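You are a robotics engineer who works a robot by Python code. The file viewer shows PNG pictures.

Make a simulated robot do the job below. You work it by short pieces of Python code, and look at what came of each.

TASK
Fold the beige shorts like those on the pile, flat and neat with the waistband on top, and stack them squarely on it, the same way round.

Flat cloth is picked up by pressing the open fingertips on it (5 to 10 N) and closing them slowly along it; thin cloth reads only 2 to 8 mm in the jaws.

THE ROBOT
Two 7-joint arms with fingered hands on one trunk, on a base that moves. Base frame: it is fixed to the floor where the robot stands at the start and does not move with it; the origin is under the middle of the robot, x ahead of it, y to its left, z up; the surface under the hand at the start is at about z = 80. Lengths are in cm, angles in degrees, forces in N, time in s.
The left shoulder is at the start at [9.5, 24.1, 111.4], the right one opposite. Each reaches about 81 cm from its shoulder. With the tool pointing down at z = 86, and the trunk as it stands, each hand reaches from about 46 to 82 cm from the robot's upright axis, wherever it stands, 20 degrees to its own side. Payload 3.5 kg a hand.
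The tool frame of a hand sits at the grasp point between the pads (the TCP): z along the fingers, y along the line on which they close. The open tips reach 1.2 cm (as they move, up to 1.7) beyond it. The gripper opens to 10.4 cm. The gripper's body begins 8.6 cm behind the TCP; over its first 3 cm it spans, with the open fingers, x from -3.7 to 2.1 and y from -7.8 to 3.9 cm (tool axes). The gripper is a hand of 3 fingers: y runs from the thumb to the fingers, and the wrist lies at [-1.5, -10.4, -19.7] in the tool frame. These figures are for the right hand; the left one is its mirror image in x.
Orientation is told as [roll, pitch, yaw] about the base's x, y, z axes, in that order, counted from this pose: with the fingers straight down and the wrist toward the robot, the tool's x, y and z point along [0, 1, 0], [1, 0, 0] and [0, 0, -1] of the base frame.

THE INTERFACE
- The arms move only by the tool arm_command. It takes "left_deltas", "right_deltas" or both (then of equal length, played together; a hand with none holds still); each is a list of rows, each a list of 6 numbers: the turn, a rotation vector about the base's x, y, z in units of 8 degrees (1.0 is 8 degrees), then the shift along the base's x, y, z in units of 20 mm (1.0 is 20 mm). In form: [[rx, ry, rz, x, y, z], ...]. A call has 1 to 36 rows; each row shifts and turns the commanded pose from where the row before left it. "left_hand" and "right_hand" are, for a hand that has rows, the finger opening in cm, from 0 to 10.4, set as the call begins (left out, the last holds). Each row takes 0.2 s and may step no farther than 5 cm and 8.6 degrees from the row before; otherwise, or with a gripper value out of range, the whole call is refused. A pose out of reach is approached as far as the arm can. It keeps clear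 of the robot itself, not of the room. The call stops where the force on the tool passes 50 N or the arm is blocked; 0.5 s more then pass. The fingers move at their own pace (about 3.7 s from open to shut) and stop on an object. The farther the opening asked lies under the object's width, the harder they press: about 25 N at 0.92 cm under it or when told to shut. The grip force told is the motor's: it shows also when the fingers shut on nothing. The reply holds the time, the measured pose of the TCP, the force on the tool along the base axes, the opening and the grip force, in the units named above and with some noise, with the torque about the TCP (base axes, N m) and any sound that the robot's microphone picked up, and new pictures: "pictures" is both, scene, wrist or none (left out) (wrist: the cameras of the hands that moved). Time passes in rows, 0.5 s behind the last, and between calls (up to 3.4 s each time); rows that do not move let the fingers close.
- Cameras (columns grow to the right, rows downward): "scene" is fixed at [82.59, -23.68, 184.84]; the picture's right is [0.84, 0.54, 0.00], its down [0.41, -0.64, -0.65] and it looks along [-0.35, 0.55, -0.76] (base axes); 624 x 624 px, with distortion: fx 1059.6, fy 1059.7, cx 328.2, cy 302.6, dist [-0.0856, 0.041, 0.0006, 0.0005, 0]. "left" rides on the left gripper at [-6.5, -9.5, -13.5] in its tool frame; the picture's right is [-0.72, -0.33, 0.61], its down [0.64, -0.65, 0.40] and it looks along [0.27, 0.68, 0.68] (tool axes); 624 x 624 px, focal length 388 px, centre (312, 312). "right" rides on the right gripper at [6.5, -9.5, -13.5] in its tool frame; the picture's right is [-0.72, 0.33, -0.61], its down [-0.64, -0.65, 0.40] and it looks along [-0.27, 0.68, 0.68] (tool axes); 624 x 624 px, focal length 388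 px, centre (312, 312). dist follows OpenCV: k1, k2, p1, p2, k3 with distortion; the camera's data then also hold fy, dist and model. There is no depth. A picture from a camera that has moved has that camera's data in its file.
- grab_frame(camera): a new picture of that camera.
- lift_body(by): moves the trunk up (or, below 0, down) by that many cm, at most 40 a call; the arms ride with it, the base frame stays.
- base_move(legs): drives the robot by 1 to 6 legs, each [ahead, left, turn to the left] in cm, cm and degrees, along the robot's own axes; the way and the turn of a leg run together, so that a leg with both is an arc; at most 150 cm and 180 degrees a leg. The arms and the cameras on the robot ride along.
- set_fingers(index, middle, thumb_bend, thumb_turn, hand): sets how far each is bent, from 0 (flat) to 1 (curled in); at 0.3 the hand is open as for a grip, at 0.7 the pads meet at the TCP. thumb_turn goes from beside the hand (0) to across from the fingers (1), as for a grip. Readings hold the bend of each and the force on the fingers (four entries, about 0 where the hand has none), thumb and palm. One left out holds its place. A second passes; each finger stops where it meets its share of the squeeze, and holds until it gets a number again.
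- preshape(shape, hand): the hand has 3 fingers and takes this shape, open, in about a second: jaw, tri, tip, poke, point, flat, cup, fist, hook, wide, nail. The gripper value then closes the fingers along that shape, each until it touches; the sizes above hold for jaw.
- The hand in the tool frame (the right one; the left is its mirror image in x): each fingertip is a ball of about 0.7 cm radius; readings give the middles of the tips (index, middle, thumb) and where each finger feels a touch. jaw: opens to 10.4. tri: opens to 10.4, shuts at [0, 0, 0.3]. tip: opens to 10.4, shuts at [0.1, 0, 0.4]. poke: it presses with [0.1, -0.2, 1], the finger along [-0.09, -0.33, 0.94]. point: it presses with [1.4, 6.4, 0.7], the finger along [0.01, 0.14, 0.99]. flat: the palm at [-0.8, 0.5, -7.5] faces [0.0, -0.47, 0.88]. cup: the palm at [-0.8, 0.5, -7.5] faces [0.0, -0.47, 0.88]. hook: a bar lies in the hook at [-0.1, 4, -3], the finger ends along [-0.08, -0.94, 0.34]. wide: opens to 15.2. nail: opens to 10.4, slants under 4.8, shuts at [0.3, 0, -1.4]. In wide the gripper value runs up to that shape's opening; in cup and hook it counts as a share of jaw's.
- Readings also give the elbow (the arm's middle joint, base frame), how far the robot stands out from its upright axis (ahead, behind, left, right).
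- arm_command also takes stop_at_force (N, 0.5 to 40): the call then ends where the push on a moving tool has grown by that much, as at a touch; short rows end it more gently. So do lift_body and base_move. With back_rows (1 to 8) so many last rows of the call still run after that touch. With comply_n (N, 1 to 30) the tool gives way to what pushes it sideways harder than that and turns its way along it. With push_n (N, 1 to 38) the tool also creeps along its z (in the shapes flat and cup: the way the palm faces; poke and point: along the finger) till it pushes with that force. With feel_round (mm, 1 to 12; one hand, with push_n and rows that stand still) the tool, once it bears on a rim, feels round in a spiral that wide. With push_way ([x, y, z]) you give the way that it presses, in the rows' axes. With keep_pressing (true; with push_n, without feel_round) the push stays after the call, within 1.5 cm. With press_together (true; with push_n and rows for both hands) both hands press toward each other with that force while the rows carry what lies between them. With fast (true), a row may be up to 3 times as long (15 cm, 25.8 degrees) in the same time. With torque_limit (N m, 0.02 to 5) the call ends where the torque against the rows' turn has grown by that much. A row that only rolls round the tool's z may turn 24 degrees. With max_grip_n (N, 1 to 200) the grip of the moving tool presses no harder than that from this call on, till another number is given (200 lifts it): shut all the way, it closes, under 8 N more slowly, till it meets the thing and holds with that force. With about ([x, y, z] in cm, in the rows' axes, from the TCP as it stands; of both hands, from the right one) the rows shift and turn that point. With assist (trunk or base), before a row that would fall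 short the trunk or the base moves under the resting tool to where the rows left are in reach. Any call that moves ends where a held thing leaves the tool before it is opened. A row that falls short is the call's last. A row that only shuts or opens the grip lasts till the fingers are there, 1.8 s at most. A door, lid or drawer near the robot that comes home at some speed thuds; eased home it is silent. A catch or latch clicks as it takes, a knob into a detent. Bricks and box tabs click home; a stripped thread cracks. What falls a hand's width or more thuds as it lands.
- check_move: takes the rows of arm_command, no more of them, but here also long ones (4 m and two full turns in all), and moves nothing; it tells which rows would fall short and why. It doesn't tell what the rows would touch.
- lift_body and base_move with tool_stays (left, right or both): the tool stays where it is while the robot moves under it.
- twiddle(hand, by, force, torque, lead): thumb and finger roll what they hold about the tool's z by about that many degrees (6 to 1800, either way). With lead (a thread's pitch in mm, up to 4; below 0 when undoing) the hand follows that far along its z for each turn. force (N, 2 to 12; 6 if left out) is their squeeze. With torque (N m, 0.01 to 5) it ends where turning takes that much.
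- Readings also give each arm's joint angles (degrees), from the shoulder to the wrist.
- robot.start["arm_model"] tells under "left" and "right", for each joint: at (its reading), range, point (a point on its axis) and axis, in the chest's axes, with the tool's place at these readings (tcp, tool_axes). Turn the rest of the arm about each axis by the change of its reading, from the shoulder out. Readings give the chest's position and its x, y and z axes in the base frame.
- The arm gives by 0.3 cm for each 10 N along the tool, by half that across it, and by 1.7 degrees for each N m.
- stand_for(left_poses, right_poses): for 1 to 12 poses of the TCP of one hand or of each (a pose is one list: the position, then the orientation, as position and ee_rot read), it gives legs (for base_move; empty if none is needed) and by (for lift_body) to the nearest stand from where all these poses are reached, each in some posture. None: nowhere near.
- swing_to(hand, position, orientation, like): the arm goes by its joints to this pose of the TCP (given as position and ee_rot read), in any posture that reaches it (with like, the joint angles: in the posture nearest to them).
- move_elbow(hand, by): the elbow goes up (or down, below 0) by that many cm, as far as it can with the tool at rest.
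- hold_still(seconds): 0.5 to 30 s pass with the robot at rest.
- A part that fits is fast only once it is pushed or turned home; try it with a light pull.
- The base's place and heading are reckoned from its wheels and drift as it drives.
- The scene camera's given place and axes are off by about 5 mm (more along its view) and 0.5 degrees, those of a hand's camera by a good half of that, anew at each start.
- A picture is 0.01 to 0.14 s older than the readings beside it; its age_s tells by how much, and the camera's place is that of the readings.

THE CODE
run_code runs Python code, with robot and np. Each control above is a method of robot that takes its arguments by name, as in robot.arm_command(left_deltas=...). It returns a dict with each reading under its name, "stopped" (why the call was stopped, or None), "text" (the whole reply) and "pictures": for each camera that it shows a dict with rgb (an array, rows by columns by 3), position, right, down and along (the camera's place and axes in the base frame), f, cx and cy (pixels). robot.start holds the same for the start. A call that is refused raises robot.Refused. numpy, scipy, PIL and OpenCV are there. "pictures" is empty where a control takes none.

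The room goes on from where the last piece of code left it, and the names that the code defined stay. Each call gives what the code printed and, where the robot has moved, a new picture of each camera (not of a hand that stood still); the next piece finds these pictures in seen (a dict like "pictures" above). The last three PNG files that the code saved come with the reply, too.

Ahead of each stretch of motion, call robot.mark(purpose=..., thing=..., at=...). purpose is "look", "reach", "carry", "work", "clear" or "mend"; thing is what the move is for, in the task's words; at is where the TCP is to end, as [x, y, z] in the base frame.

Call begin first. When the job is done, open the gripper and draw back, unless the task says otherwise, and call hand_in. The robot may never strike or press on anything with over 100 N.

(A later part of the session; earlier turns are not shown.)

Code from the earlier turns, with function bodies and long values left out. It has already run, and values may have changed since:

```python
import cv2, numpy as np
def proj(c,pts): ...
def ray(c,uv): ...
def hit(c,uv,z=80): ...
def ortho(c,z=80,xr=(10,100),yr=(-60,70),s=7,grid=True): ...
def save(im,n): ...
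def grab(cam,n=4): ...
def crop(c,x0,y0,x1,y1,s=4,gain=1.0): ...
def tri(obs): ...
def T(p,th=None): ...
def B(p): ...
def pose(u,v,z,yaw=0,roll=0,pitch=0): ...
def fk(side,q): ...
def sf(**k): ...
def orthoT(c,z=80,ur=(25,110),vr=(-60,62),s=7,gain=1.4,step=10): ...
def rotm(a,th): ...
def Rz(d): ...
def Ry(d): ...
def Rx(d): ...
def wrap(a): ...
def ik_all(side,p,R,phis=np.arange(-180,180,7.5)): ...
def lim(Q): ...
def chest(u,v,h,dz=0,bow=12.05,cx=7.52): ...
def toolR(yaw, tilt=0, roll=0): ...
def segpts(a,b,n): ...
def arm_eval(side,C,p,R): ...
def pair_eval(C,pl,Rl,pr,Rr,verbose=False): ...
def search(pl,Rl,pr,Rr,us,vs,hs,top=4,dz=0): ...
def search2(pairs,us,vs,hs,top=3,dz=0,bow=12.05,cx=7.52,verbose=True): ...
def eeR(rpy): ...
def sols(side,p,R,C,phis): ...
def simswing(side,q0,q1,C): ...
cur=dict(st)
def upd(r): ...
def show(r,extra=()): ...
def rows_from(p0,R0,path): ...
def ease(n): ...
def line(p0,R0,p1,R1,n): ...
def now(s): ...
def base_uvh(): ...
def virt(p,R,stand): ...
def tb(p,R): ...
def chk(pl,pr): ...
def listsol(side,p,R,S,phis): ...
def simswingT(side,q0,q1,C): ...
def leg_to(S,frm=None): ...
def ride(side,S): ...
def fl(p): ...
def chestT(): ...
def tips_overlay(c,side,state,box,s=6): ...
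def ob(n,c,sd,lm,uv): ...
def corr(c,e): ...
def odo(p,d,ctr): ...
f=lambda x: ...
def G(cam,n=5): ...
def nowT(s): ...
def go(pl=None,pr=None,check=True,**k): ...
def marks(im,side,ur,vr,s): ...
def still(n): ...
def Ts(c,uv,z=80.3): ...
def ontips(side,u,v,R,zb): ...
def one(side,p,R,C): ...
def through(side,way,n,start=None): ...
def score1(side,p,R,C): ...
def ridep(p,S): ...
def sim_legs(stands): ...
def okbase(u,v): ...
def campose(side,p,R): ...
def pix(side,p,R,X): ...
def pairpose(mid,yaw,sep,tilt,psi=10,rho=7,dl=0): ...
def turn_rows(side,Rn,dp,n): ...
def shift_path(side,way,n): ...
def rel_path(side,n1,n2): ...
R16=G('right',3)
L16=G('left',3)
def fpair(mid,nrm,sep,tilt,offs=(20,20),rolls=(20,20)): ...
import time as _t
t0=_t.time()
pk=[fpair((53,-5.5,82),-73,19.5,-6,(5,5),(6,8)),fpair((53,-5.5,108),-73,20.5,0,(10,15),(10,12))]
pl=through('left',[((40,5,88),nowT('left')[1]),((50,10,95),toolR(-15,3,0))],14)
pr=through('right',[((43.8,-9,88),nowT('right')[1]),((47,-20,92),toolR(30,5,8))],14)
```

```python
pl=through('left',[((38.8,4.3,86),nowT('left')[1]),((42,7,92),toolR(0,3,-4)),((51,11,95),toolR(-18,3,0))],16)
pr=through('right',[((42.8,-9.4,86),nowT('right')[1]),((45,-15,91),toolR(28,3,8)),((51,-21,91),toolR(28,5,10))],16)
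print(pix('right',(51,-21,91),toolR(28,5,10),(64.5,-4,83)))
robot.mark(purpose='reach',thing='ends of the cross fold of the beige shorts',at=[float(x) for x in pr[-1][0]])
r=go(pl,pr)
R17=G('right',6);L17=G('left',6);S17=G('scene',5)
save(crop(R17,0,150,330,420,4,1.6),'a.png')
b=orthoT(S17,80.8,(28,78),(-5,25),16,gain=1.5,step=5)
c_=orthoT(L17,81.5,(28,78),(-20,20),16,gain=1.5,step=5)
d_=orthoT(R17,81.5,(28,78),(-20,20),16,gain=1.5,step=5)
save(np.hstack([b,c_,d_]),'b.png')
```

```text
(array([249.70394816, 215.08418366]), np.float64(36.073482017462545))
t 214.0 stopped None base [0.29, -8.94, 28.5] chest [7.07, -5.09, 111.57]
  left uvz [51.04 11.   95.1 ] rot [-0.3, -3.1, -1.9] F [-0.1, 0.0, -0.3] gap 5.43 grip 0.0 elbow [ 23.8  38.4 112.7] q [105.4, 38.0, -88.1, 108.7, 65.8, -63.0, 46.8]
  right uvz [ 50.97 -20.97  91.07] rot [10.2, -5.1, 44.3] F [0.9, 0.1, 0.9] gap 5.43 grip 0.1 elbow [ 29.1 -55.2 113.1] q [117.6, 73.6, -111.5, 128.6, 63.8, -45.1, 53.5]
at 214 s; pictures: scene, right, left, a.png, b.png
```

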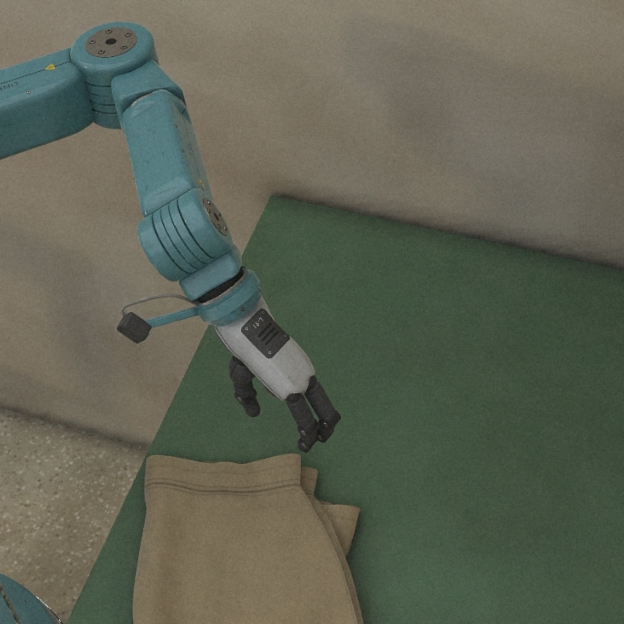

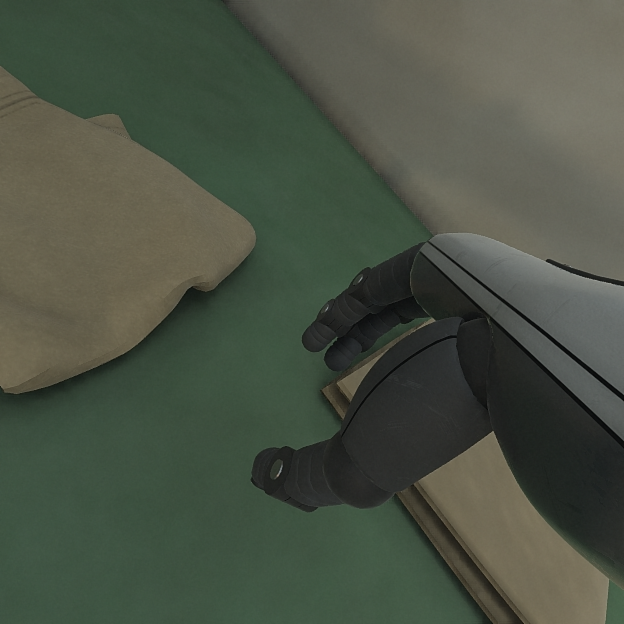

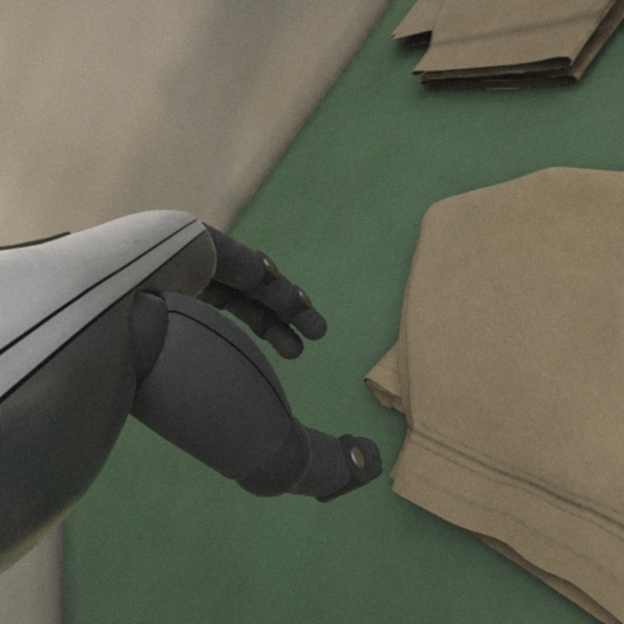

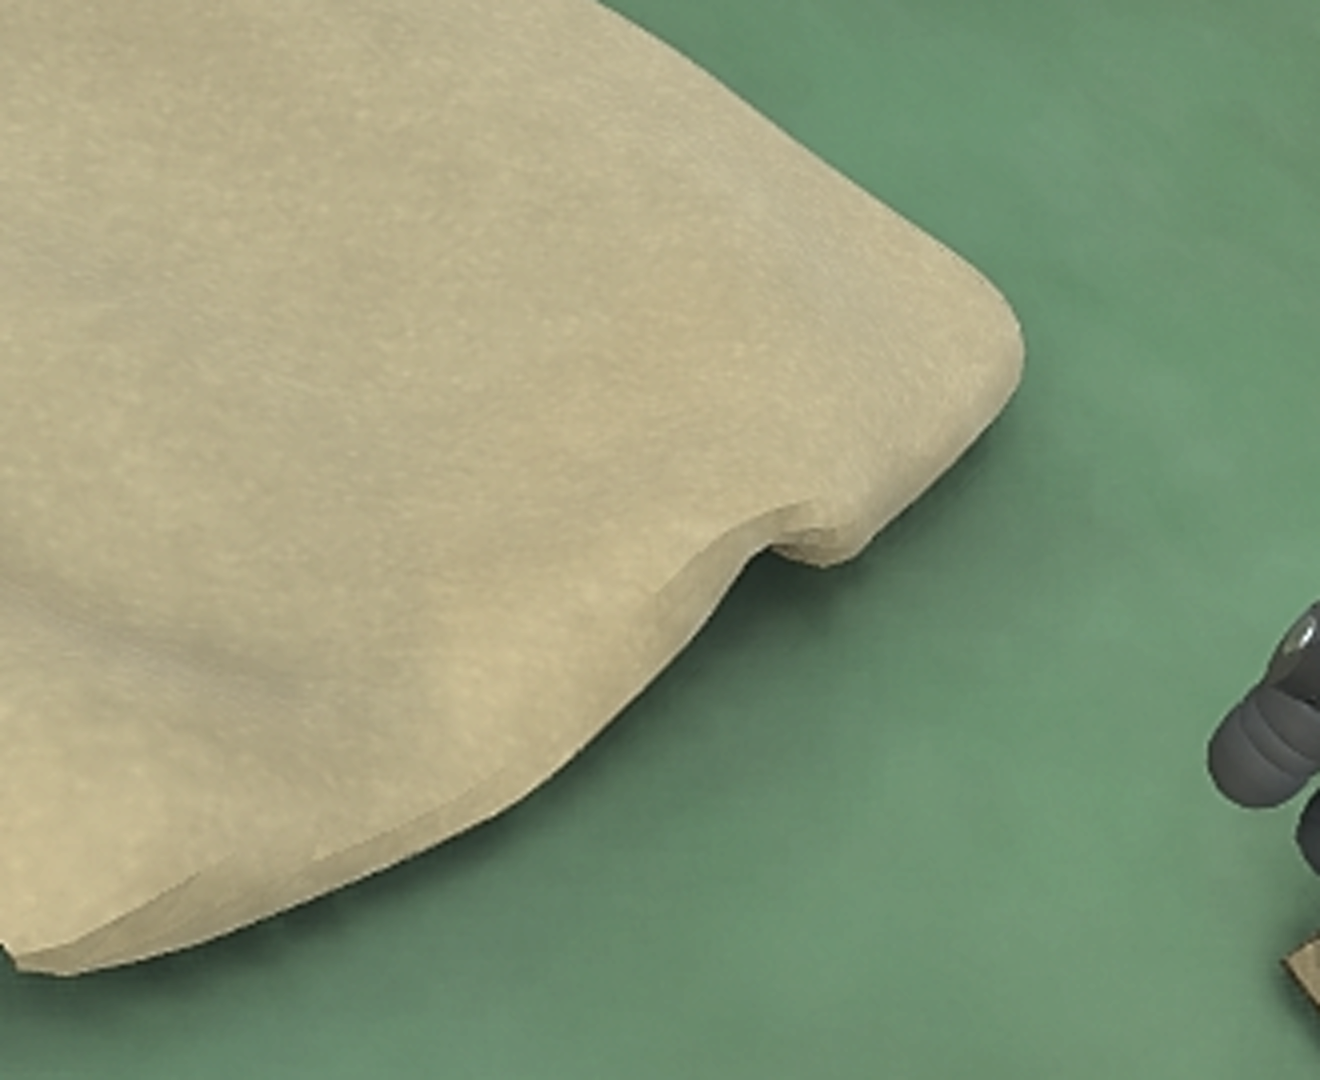

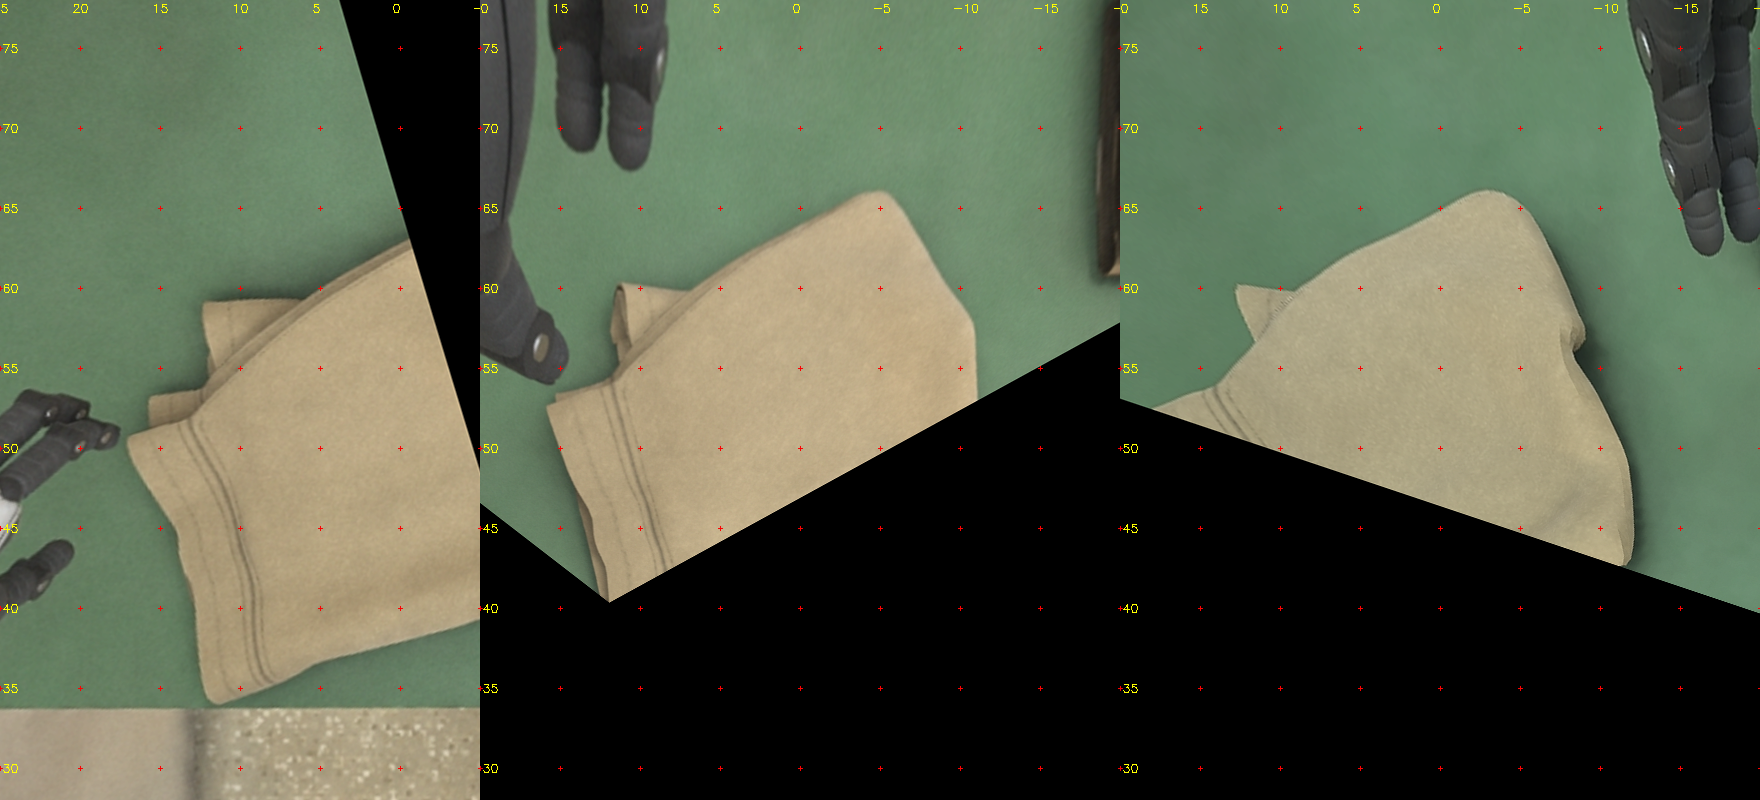

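```python
hv=pairpose((42.2,-1.6,87),17,13.6,4.5)
pl=through('left',[((44,7,92),toolR(0,4,-5)),hv[:2]],12)
pr=through('right',[((46,-12,90),toolR(27,4,8)),hv[2:]],12)
print(hv[0],hv[2])
robot.mark(purpose='mend',thing='grip the near edge of the beige shorts again',at=[float(x) for x in pr[-1][0]])
r=go(pl,pr,left_hand=8.6,right_hand=8.2)
R18=G('right',6);L18=G('left',6)
ur,vr,s=(30,62),(-18,18),19
a=marks(marks(orthoT(R18,81.2,ur,vr,s,gain=1.5,step=5),'right',ur,vr,s),'left',ur,vr,s)
b=marks(marks(orthoT(L18,81.2,ur,vr,s,gain=1.5,step=5),'right',ur,vr,s),'left',ur,vr,s)
save(np.hstack([b,a]),'a.png')
save(np.hstack([crop(L18,0,0,624,624,1.4,1.4),crop(R18,0,0,624,624,1.4,1.5)]),'b.png')
print(cur['left_fingertips'],cur['right_fingertips'])
```

```text
[40.21187241  4.90287234 87.        ] [44.18812759 -8.10287234 87.        ]
t 216.9 stopped None base [0.29, -8.94, 28.5] chest [7.02, -5.12, 111.74]
  left uvz [40.18  4.88 86.92] rot [-6.2, -4.5, 23.3] F [-0.2, -0.1, -0.2] gap 8.55 grip 0.0 elbow [ 26.3  34.9 107.3] q [94.4, 29.5, -96.2, 133.5, 36.4, -89.6, 102.7]
  right uvz [44.22 -8.09 86.92] rot [6.0, -4.5, 43.3] F [-0.1, 0.1, 0.6] gap 8.06 grip 0.0 elbow [ 39.4 -43.4 112.8] q [108.1, 43.5, -110.3, 136.0, 37.9, -66.6, 94.4]
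[[-0.53, 5.02, 0.4], [1.06, 4.97, 0.34], [0.0, -5.08, 0.24]] [[0.56, 4.78, 0.37], [-1.11, 4.75, 0.45], [0.01, -4.89, 0.33]]
at 217 s; pictures: scene, right, left, a.png, b.png
```

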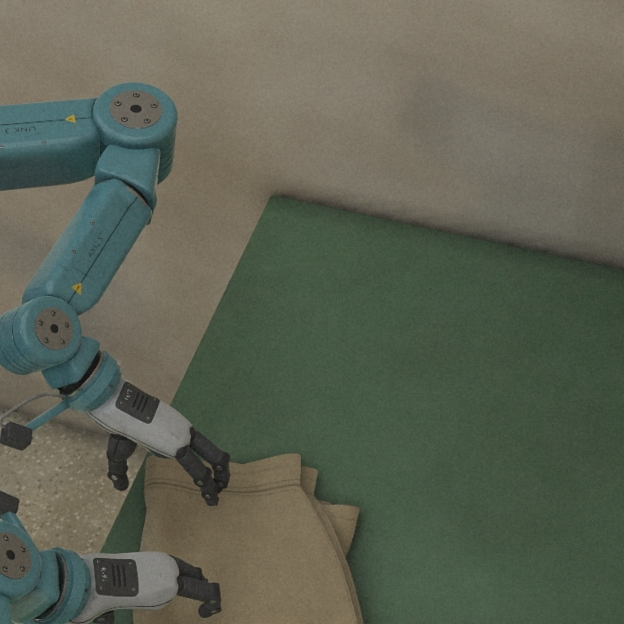

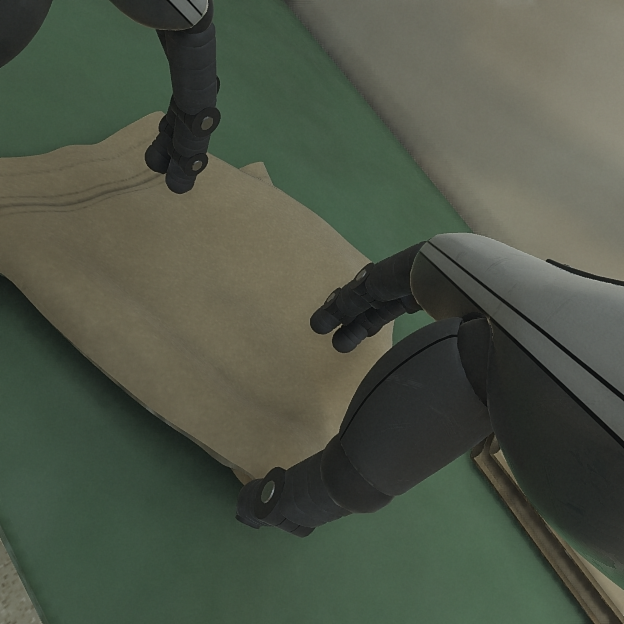

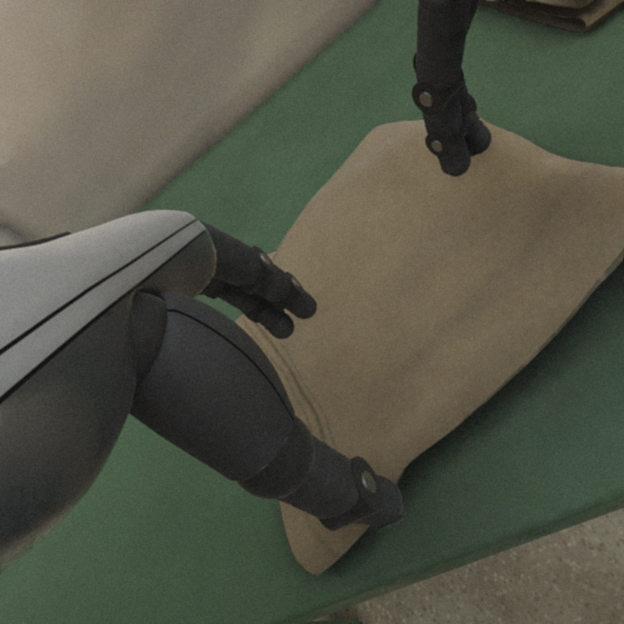

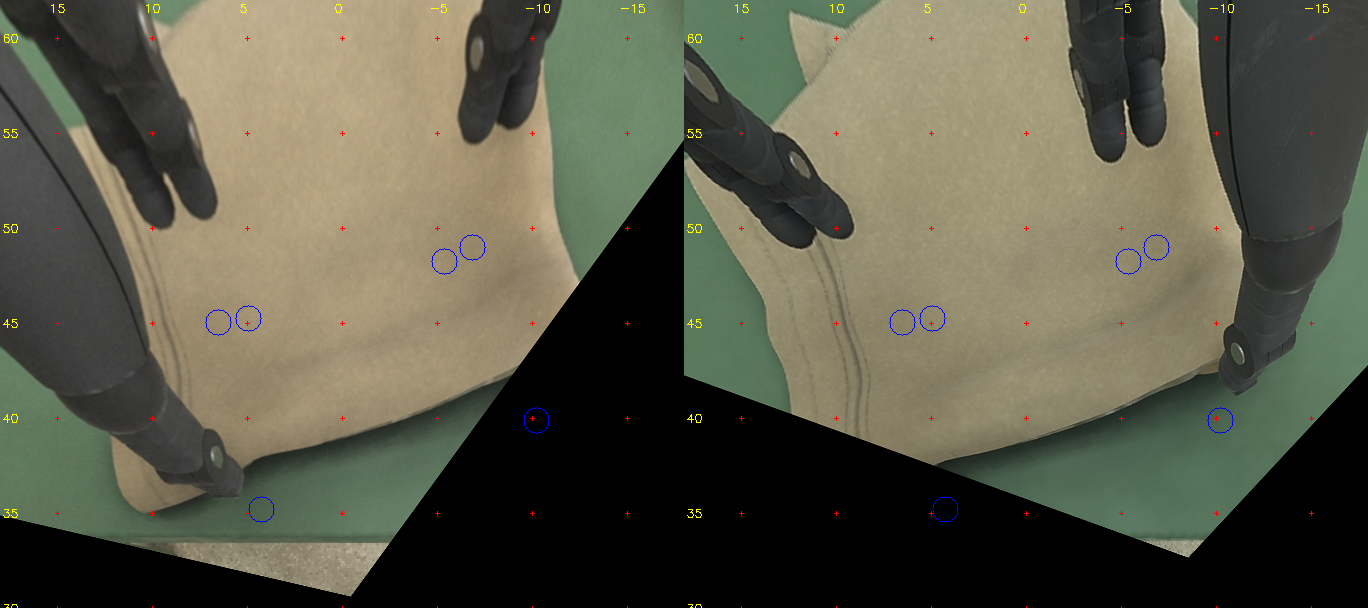

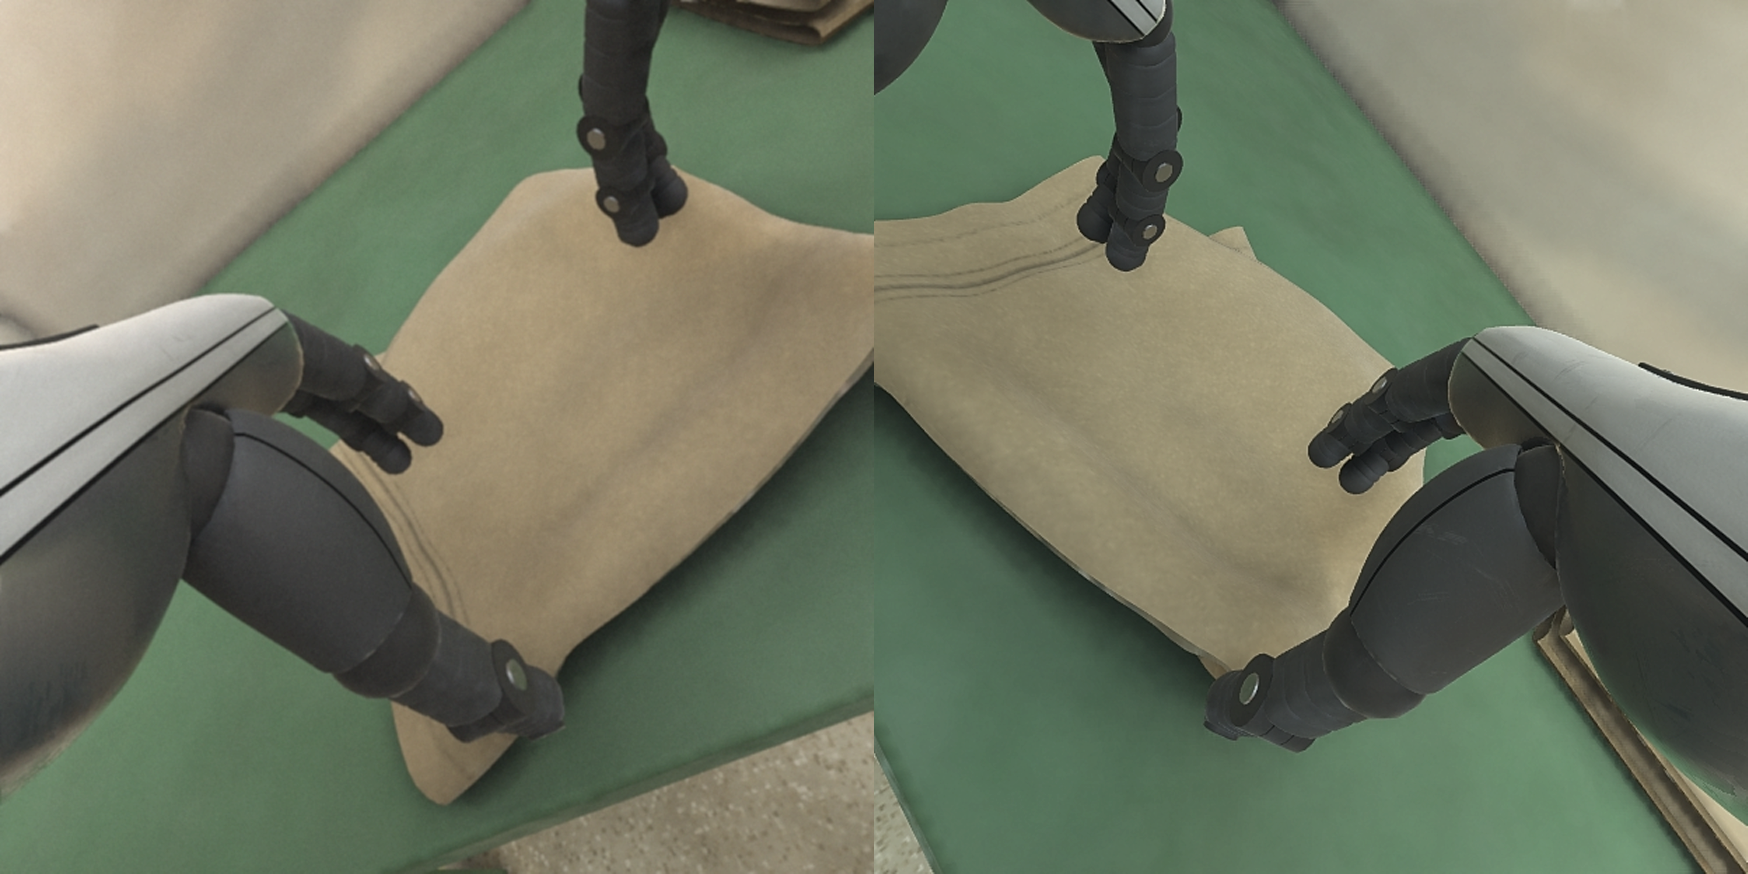

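```python
def Rpair(tilt,yaw=17):
    P_=pairpose((0,0,0),yaw,13.6,tilt);return P_[1],P_[3]
RL,RR=Rpair(5)
gl=np.array([40.8,4.3,82.0]);gr=np.array([45.2,-8.5,82.0])
pl=through('left',[(gl+[-0.2,0.1,2.2],RL),(gl,RL)],8);pr=through('right',[(gr+[-0.3,0,2.2],RR),(gr,RR)],8)
robot.mark(purpose='reach',thing='near edge of the beige shorts',at=[float(x) for x in B(gr-[0,0,0.5])])
r=go(pl,pr)
r=upd(robot.arm_command(left_deltas=still(8),right_deltas=still(8),push_n=8));show(r)
def fing(r): print([l for l in r['text'].split('\n') if 'touch' in l or 'finger f' in l or 'fingertips' in l or 'torque' in l])
fing(r)
R19=G('right',3);L19=G('left',3)
save(np.hstack([crop(L19,0,0,624,624,1.4,1.4),crop(R19,0,0,624,624,1.4,1.5)]),'b.png')
```

```text
t 218.8 stopped None base [0.29, -8.94, 28.5] chest [7.07, -5.09, 111.6]
  left uvz [40.81  4.3  82.01] rot [-6.0, -4.9, 23.3] F [-0.4, 0.0, 0.3] gap 8.55 grip 0.0 elbow [ 26.4  34.  104.5] q [89.5, 27.6, -101.7, 129.0, 27.8, -86.3, 104.2]
  right uvz [45.18 -8.52 82.05] rot [6.2, -4.9, 43.0] F [0.4, 0.5, 2.2] gap 8.06 grip 0.1 elbow [ 39.4 -43.4 109.7] q [101.5, 43.5, -113.9, 131.9, 28.0, -63.2, 96.1]
t 220.9 stopped None base [0.29, -8.94, 28.5] chest [6.97, -5.14, 111.61]
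  left uvz [40.88  4.2  81.56] rot [-6.1, -5.2, 23.3] F [-1.9, 0.9, 8.3] gap 8.66 grip 0.1 elbow [ 26.4  33.9 104.1] q [88.8, 27.3, -102.0, 128.3, 26.7, -86.1, 104.2]
  right uvz [45.18 -8.45 81.57] rot [6.1, -5.4, 43.0] F [0.4, -0.9, 7.4] gap 7.9 grip 0.0 elbow [ 39.5 -43.3 109.2] q [100.3, 43.3, -113.9, 131.5, 26.3, -63.3, 96.5]
['left_wrist_torque: [0.04, -0.03, -0.02]', 'left_finger forces: [0.1, 0.0, 0.1, 0.0, 4.2, 0.0]', 'left_fingertips: [[-0.53, 5.02, 0.4], [1.06, 5.0, 0.4], [0.0, -5.08, 0.24]]', 'left_touch: [-, -, [0.62, -5.58, 1.0]]', 'right_wrist_torque: [0.02, -0.16, -0.03]', 'right_finger forces: [0.0, 0.0, 0.1, 0.1, 0.3, 0.1]', 'right_fingertips: [[0.58, 4.86, 0.29], [-1.11, 4.75, 0.45], [0.01, -4.89, 0.33]]', 'right_touch: [-, -, [-0.65, -5.31, 0.97]]']
at 221 s; pictures: scene, right, left, b.png
```

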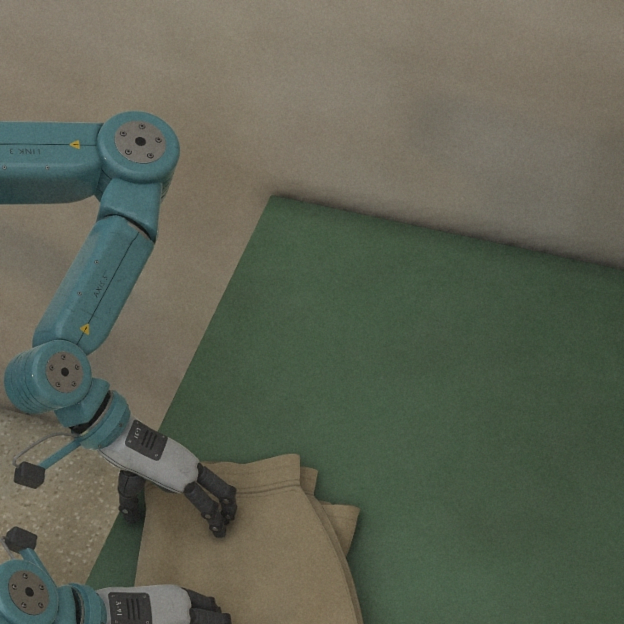

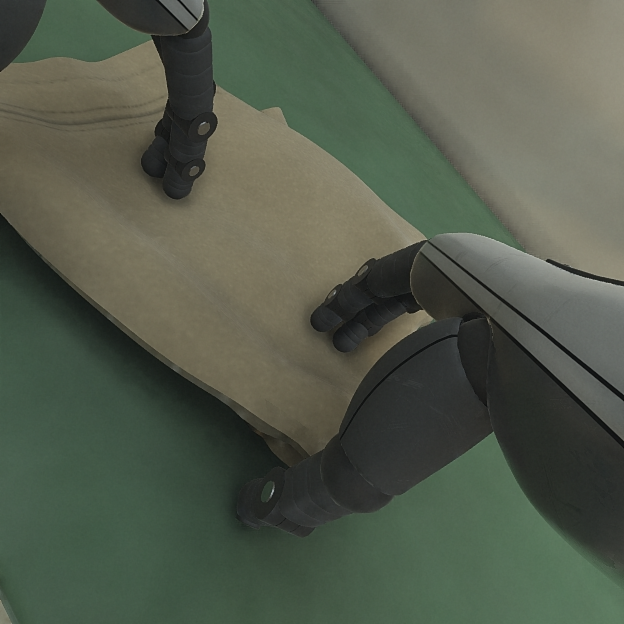

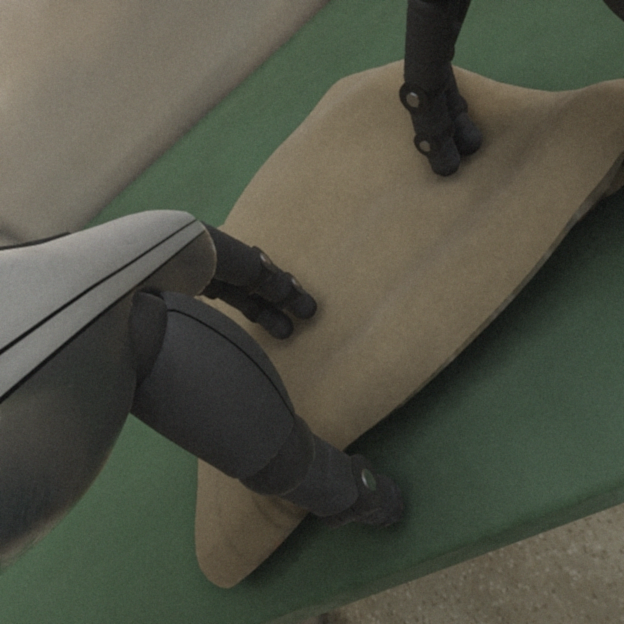

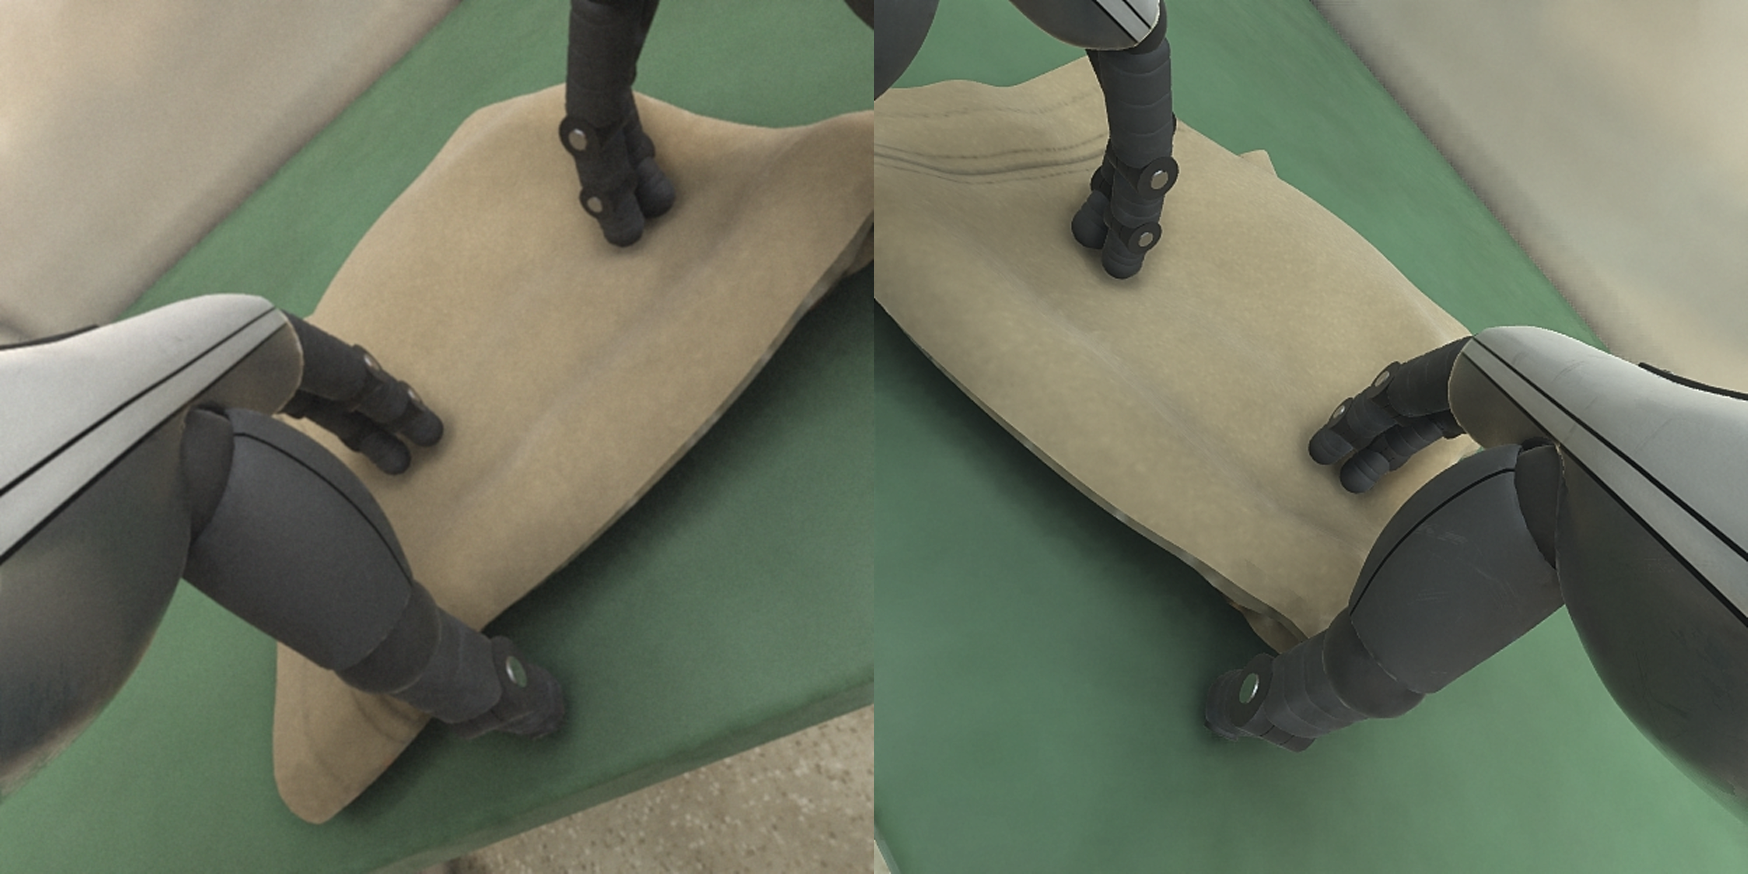

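```python
def tilt_rows(tilts,t0):
    ax=Rz(16.2+17)@np.array([0,-1,0.]);out=[];t=t0
    for t1 in tilts:
        out.append([*(float(x) for x in ax*(t1-t)/8),0.,0.,0.]);t=t1
    return out
tl_=[5.6,6.0,6.5,7.0,7.6,8.2,8.5,8.5,8.5]
robot.mark(purpose='work',thing='pinch the near edge of the beige shorts',at=[float(x) for x in cur['right_position']])
r=upd(robot.arm_command(left_deltas=tilt_rows(tl_,5.2),right_deltas=tilt_rows([t+0.5 for t in tl_],5.4),push_n=8,left_hand=4.2,right_hand=4.0));show(r);fing(r)
R19=G('right',3);L19=G('left',3)
save(np.hstack([crop(L19,0,0,624,624,1.4,1.4),crop(R19,0,0,624,624,1.4,1.5)]),'b.png')
```

```text
t 223.2 stopped None base [0.29, -8.94, 28.5] chest [6.98, -5.13, 111.62]
  left uvz [41.07  4.13 81.54] rot [-5.5, -8.5, 22.9] F [1.8, 0.8, 9.5] gap 2.58 grip 1.2 elbow [ 26.4  33.6 103.7] q [88.1, 26.7, -103.4, 129.1, 21.9, -87.8, 105.2]
  right uvz [45.2  -8.27 81.57] rot [5.8, -8.8, 43.4] F [0.7, 1.3, 9.1] gap 2.81 grip 1.8 elbow [ 39.3 -43.5 108.4] q [98.2, 43.7, -114.0, 132.8, 20.1, -64.9, 98.1]
['left_wrist_torque: [0.07, -0.23, -0.08]', 'left_finger forces: [0.1, 0.0, 0.1, 0.0, 0.0, 0.1]', 'left_fingertips: [[-0.68, 1.36, 0.34], [1.11, 2.53, 0.45], [-0.1, -1.71, 0.2]]', 'right_wrist_torque: [0.0, -0.08, 0.02]', 'right_finger forces: [0.1, 0.1, 0.1, 0.1, 0.0, 0.1]', 'right_fingertips: [[0.63, 1.65, 0.31], [-1.12, 2.42, 0.29], [0.11, -1.81, 0.18]]']
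at 224 s; pictures: scene, right, left, b.png
```

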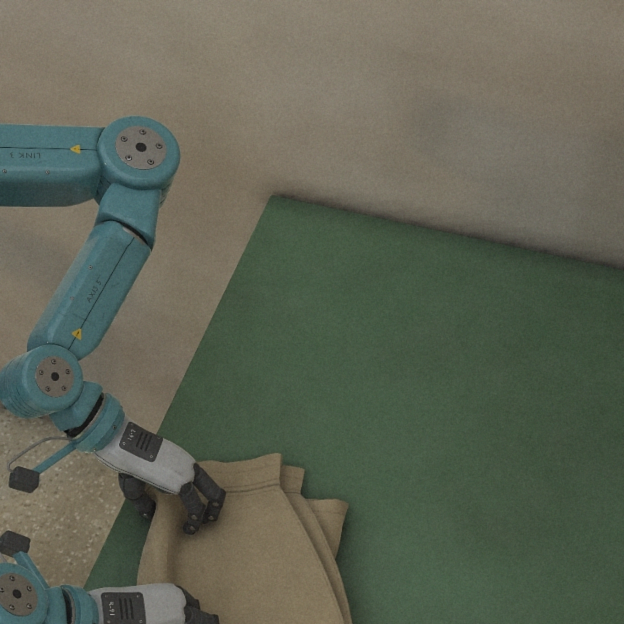

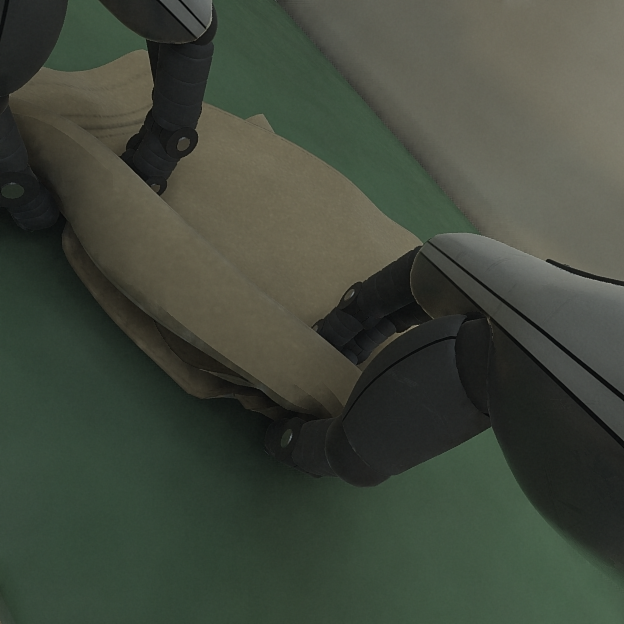

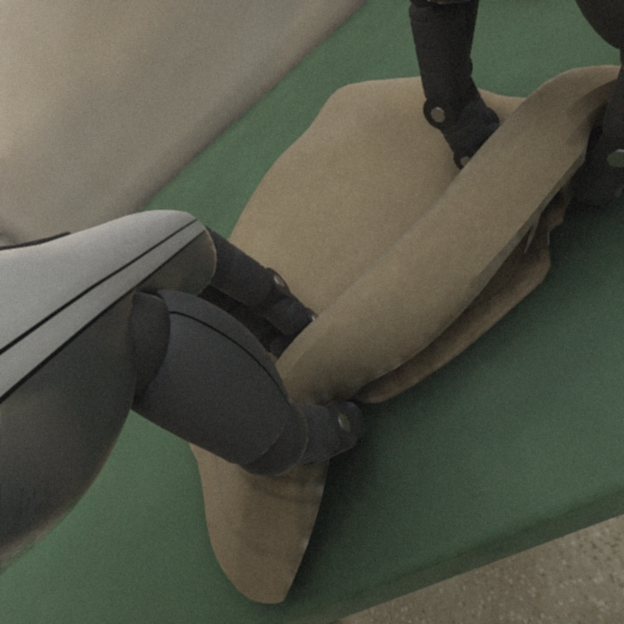

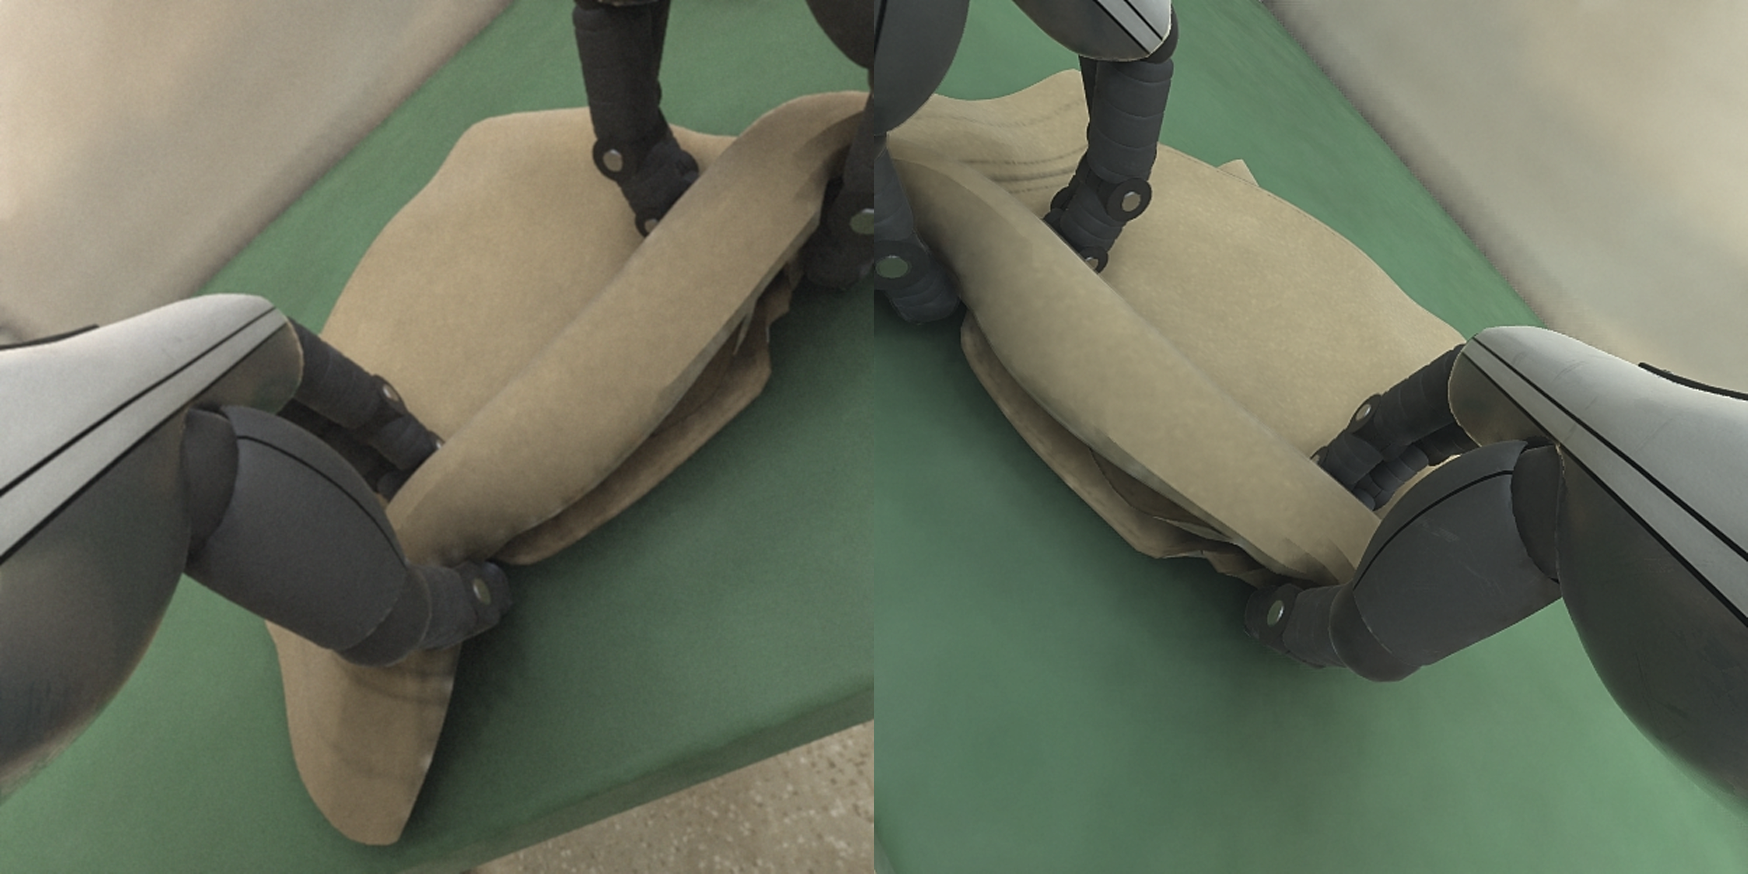

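```python
tl_=[11,13,14,14,14,14,14,14]
r=upd(robot.arm_command(left_deltas=tilt_rows(tl_,8.5),right_deltas=tilt_rows(tl_,9.0),push_n=7,left_hand=0,right_hand=0));show(r);fing(r)
R19=G('right',3);L19=G('left',3)
save(np.hstack([crop(L19,0,0,624,624,1.4,1.4),crop(R19,0,0,624,624,1.4,1.5)]),'b.png')
```

```text
t 225.6 stopped None base [0.29, -8.94, 28.5] chest [6.99, -5.12, 111.61]
  left uvz [41.05  4.11 81.5 ] rot [-4.4, -13.8, 22.9] F [1.2, -0.6, 8.9] gap 1.25 grip 24.4 elbow [ 26.6  33.  102.8] q [86.7, 25.3, -106.1, 130.3, 14.3, -91.9, 106.8]
  right uvz [45.23 -8.26 81.65] rot [4.8, -14.1, 43.2] F [0.8, 3.7, 8.8] gap 1.33 grip 25.2 elbow [ 39.  -43.7 107.1] q [95.0, 44.0, -114.4, 134.8, 10.6, -68.9, 100.6]
['left_wrist_torque: [0.06, -0.14, -0.01]', 'left_finger forces: [0.0, 0.1, 0.1, 0.0, 0.0, 0.1]', 'left_fingertips: [[-0.95, 1.06, 0.35], [1.08, 1.35, 0.21], [-0.28, -0.71, 0.06]]', 'right_wrist_torque: [-0.04, -0.1, -0.03]', 'right_finger forces: [0.0, 0.0, 0.0, 0.1, 0.0, 0.0]', 'right_fingertips: [[0.89, 1.14, 0.45], [-1.08, 1.51, 0.27], [0.37, -0.78, 0.13]]']
at 226 s; pictures: scene, right, left, b.png
```

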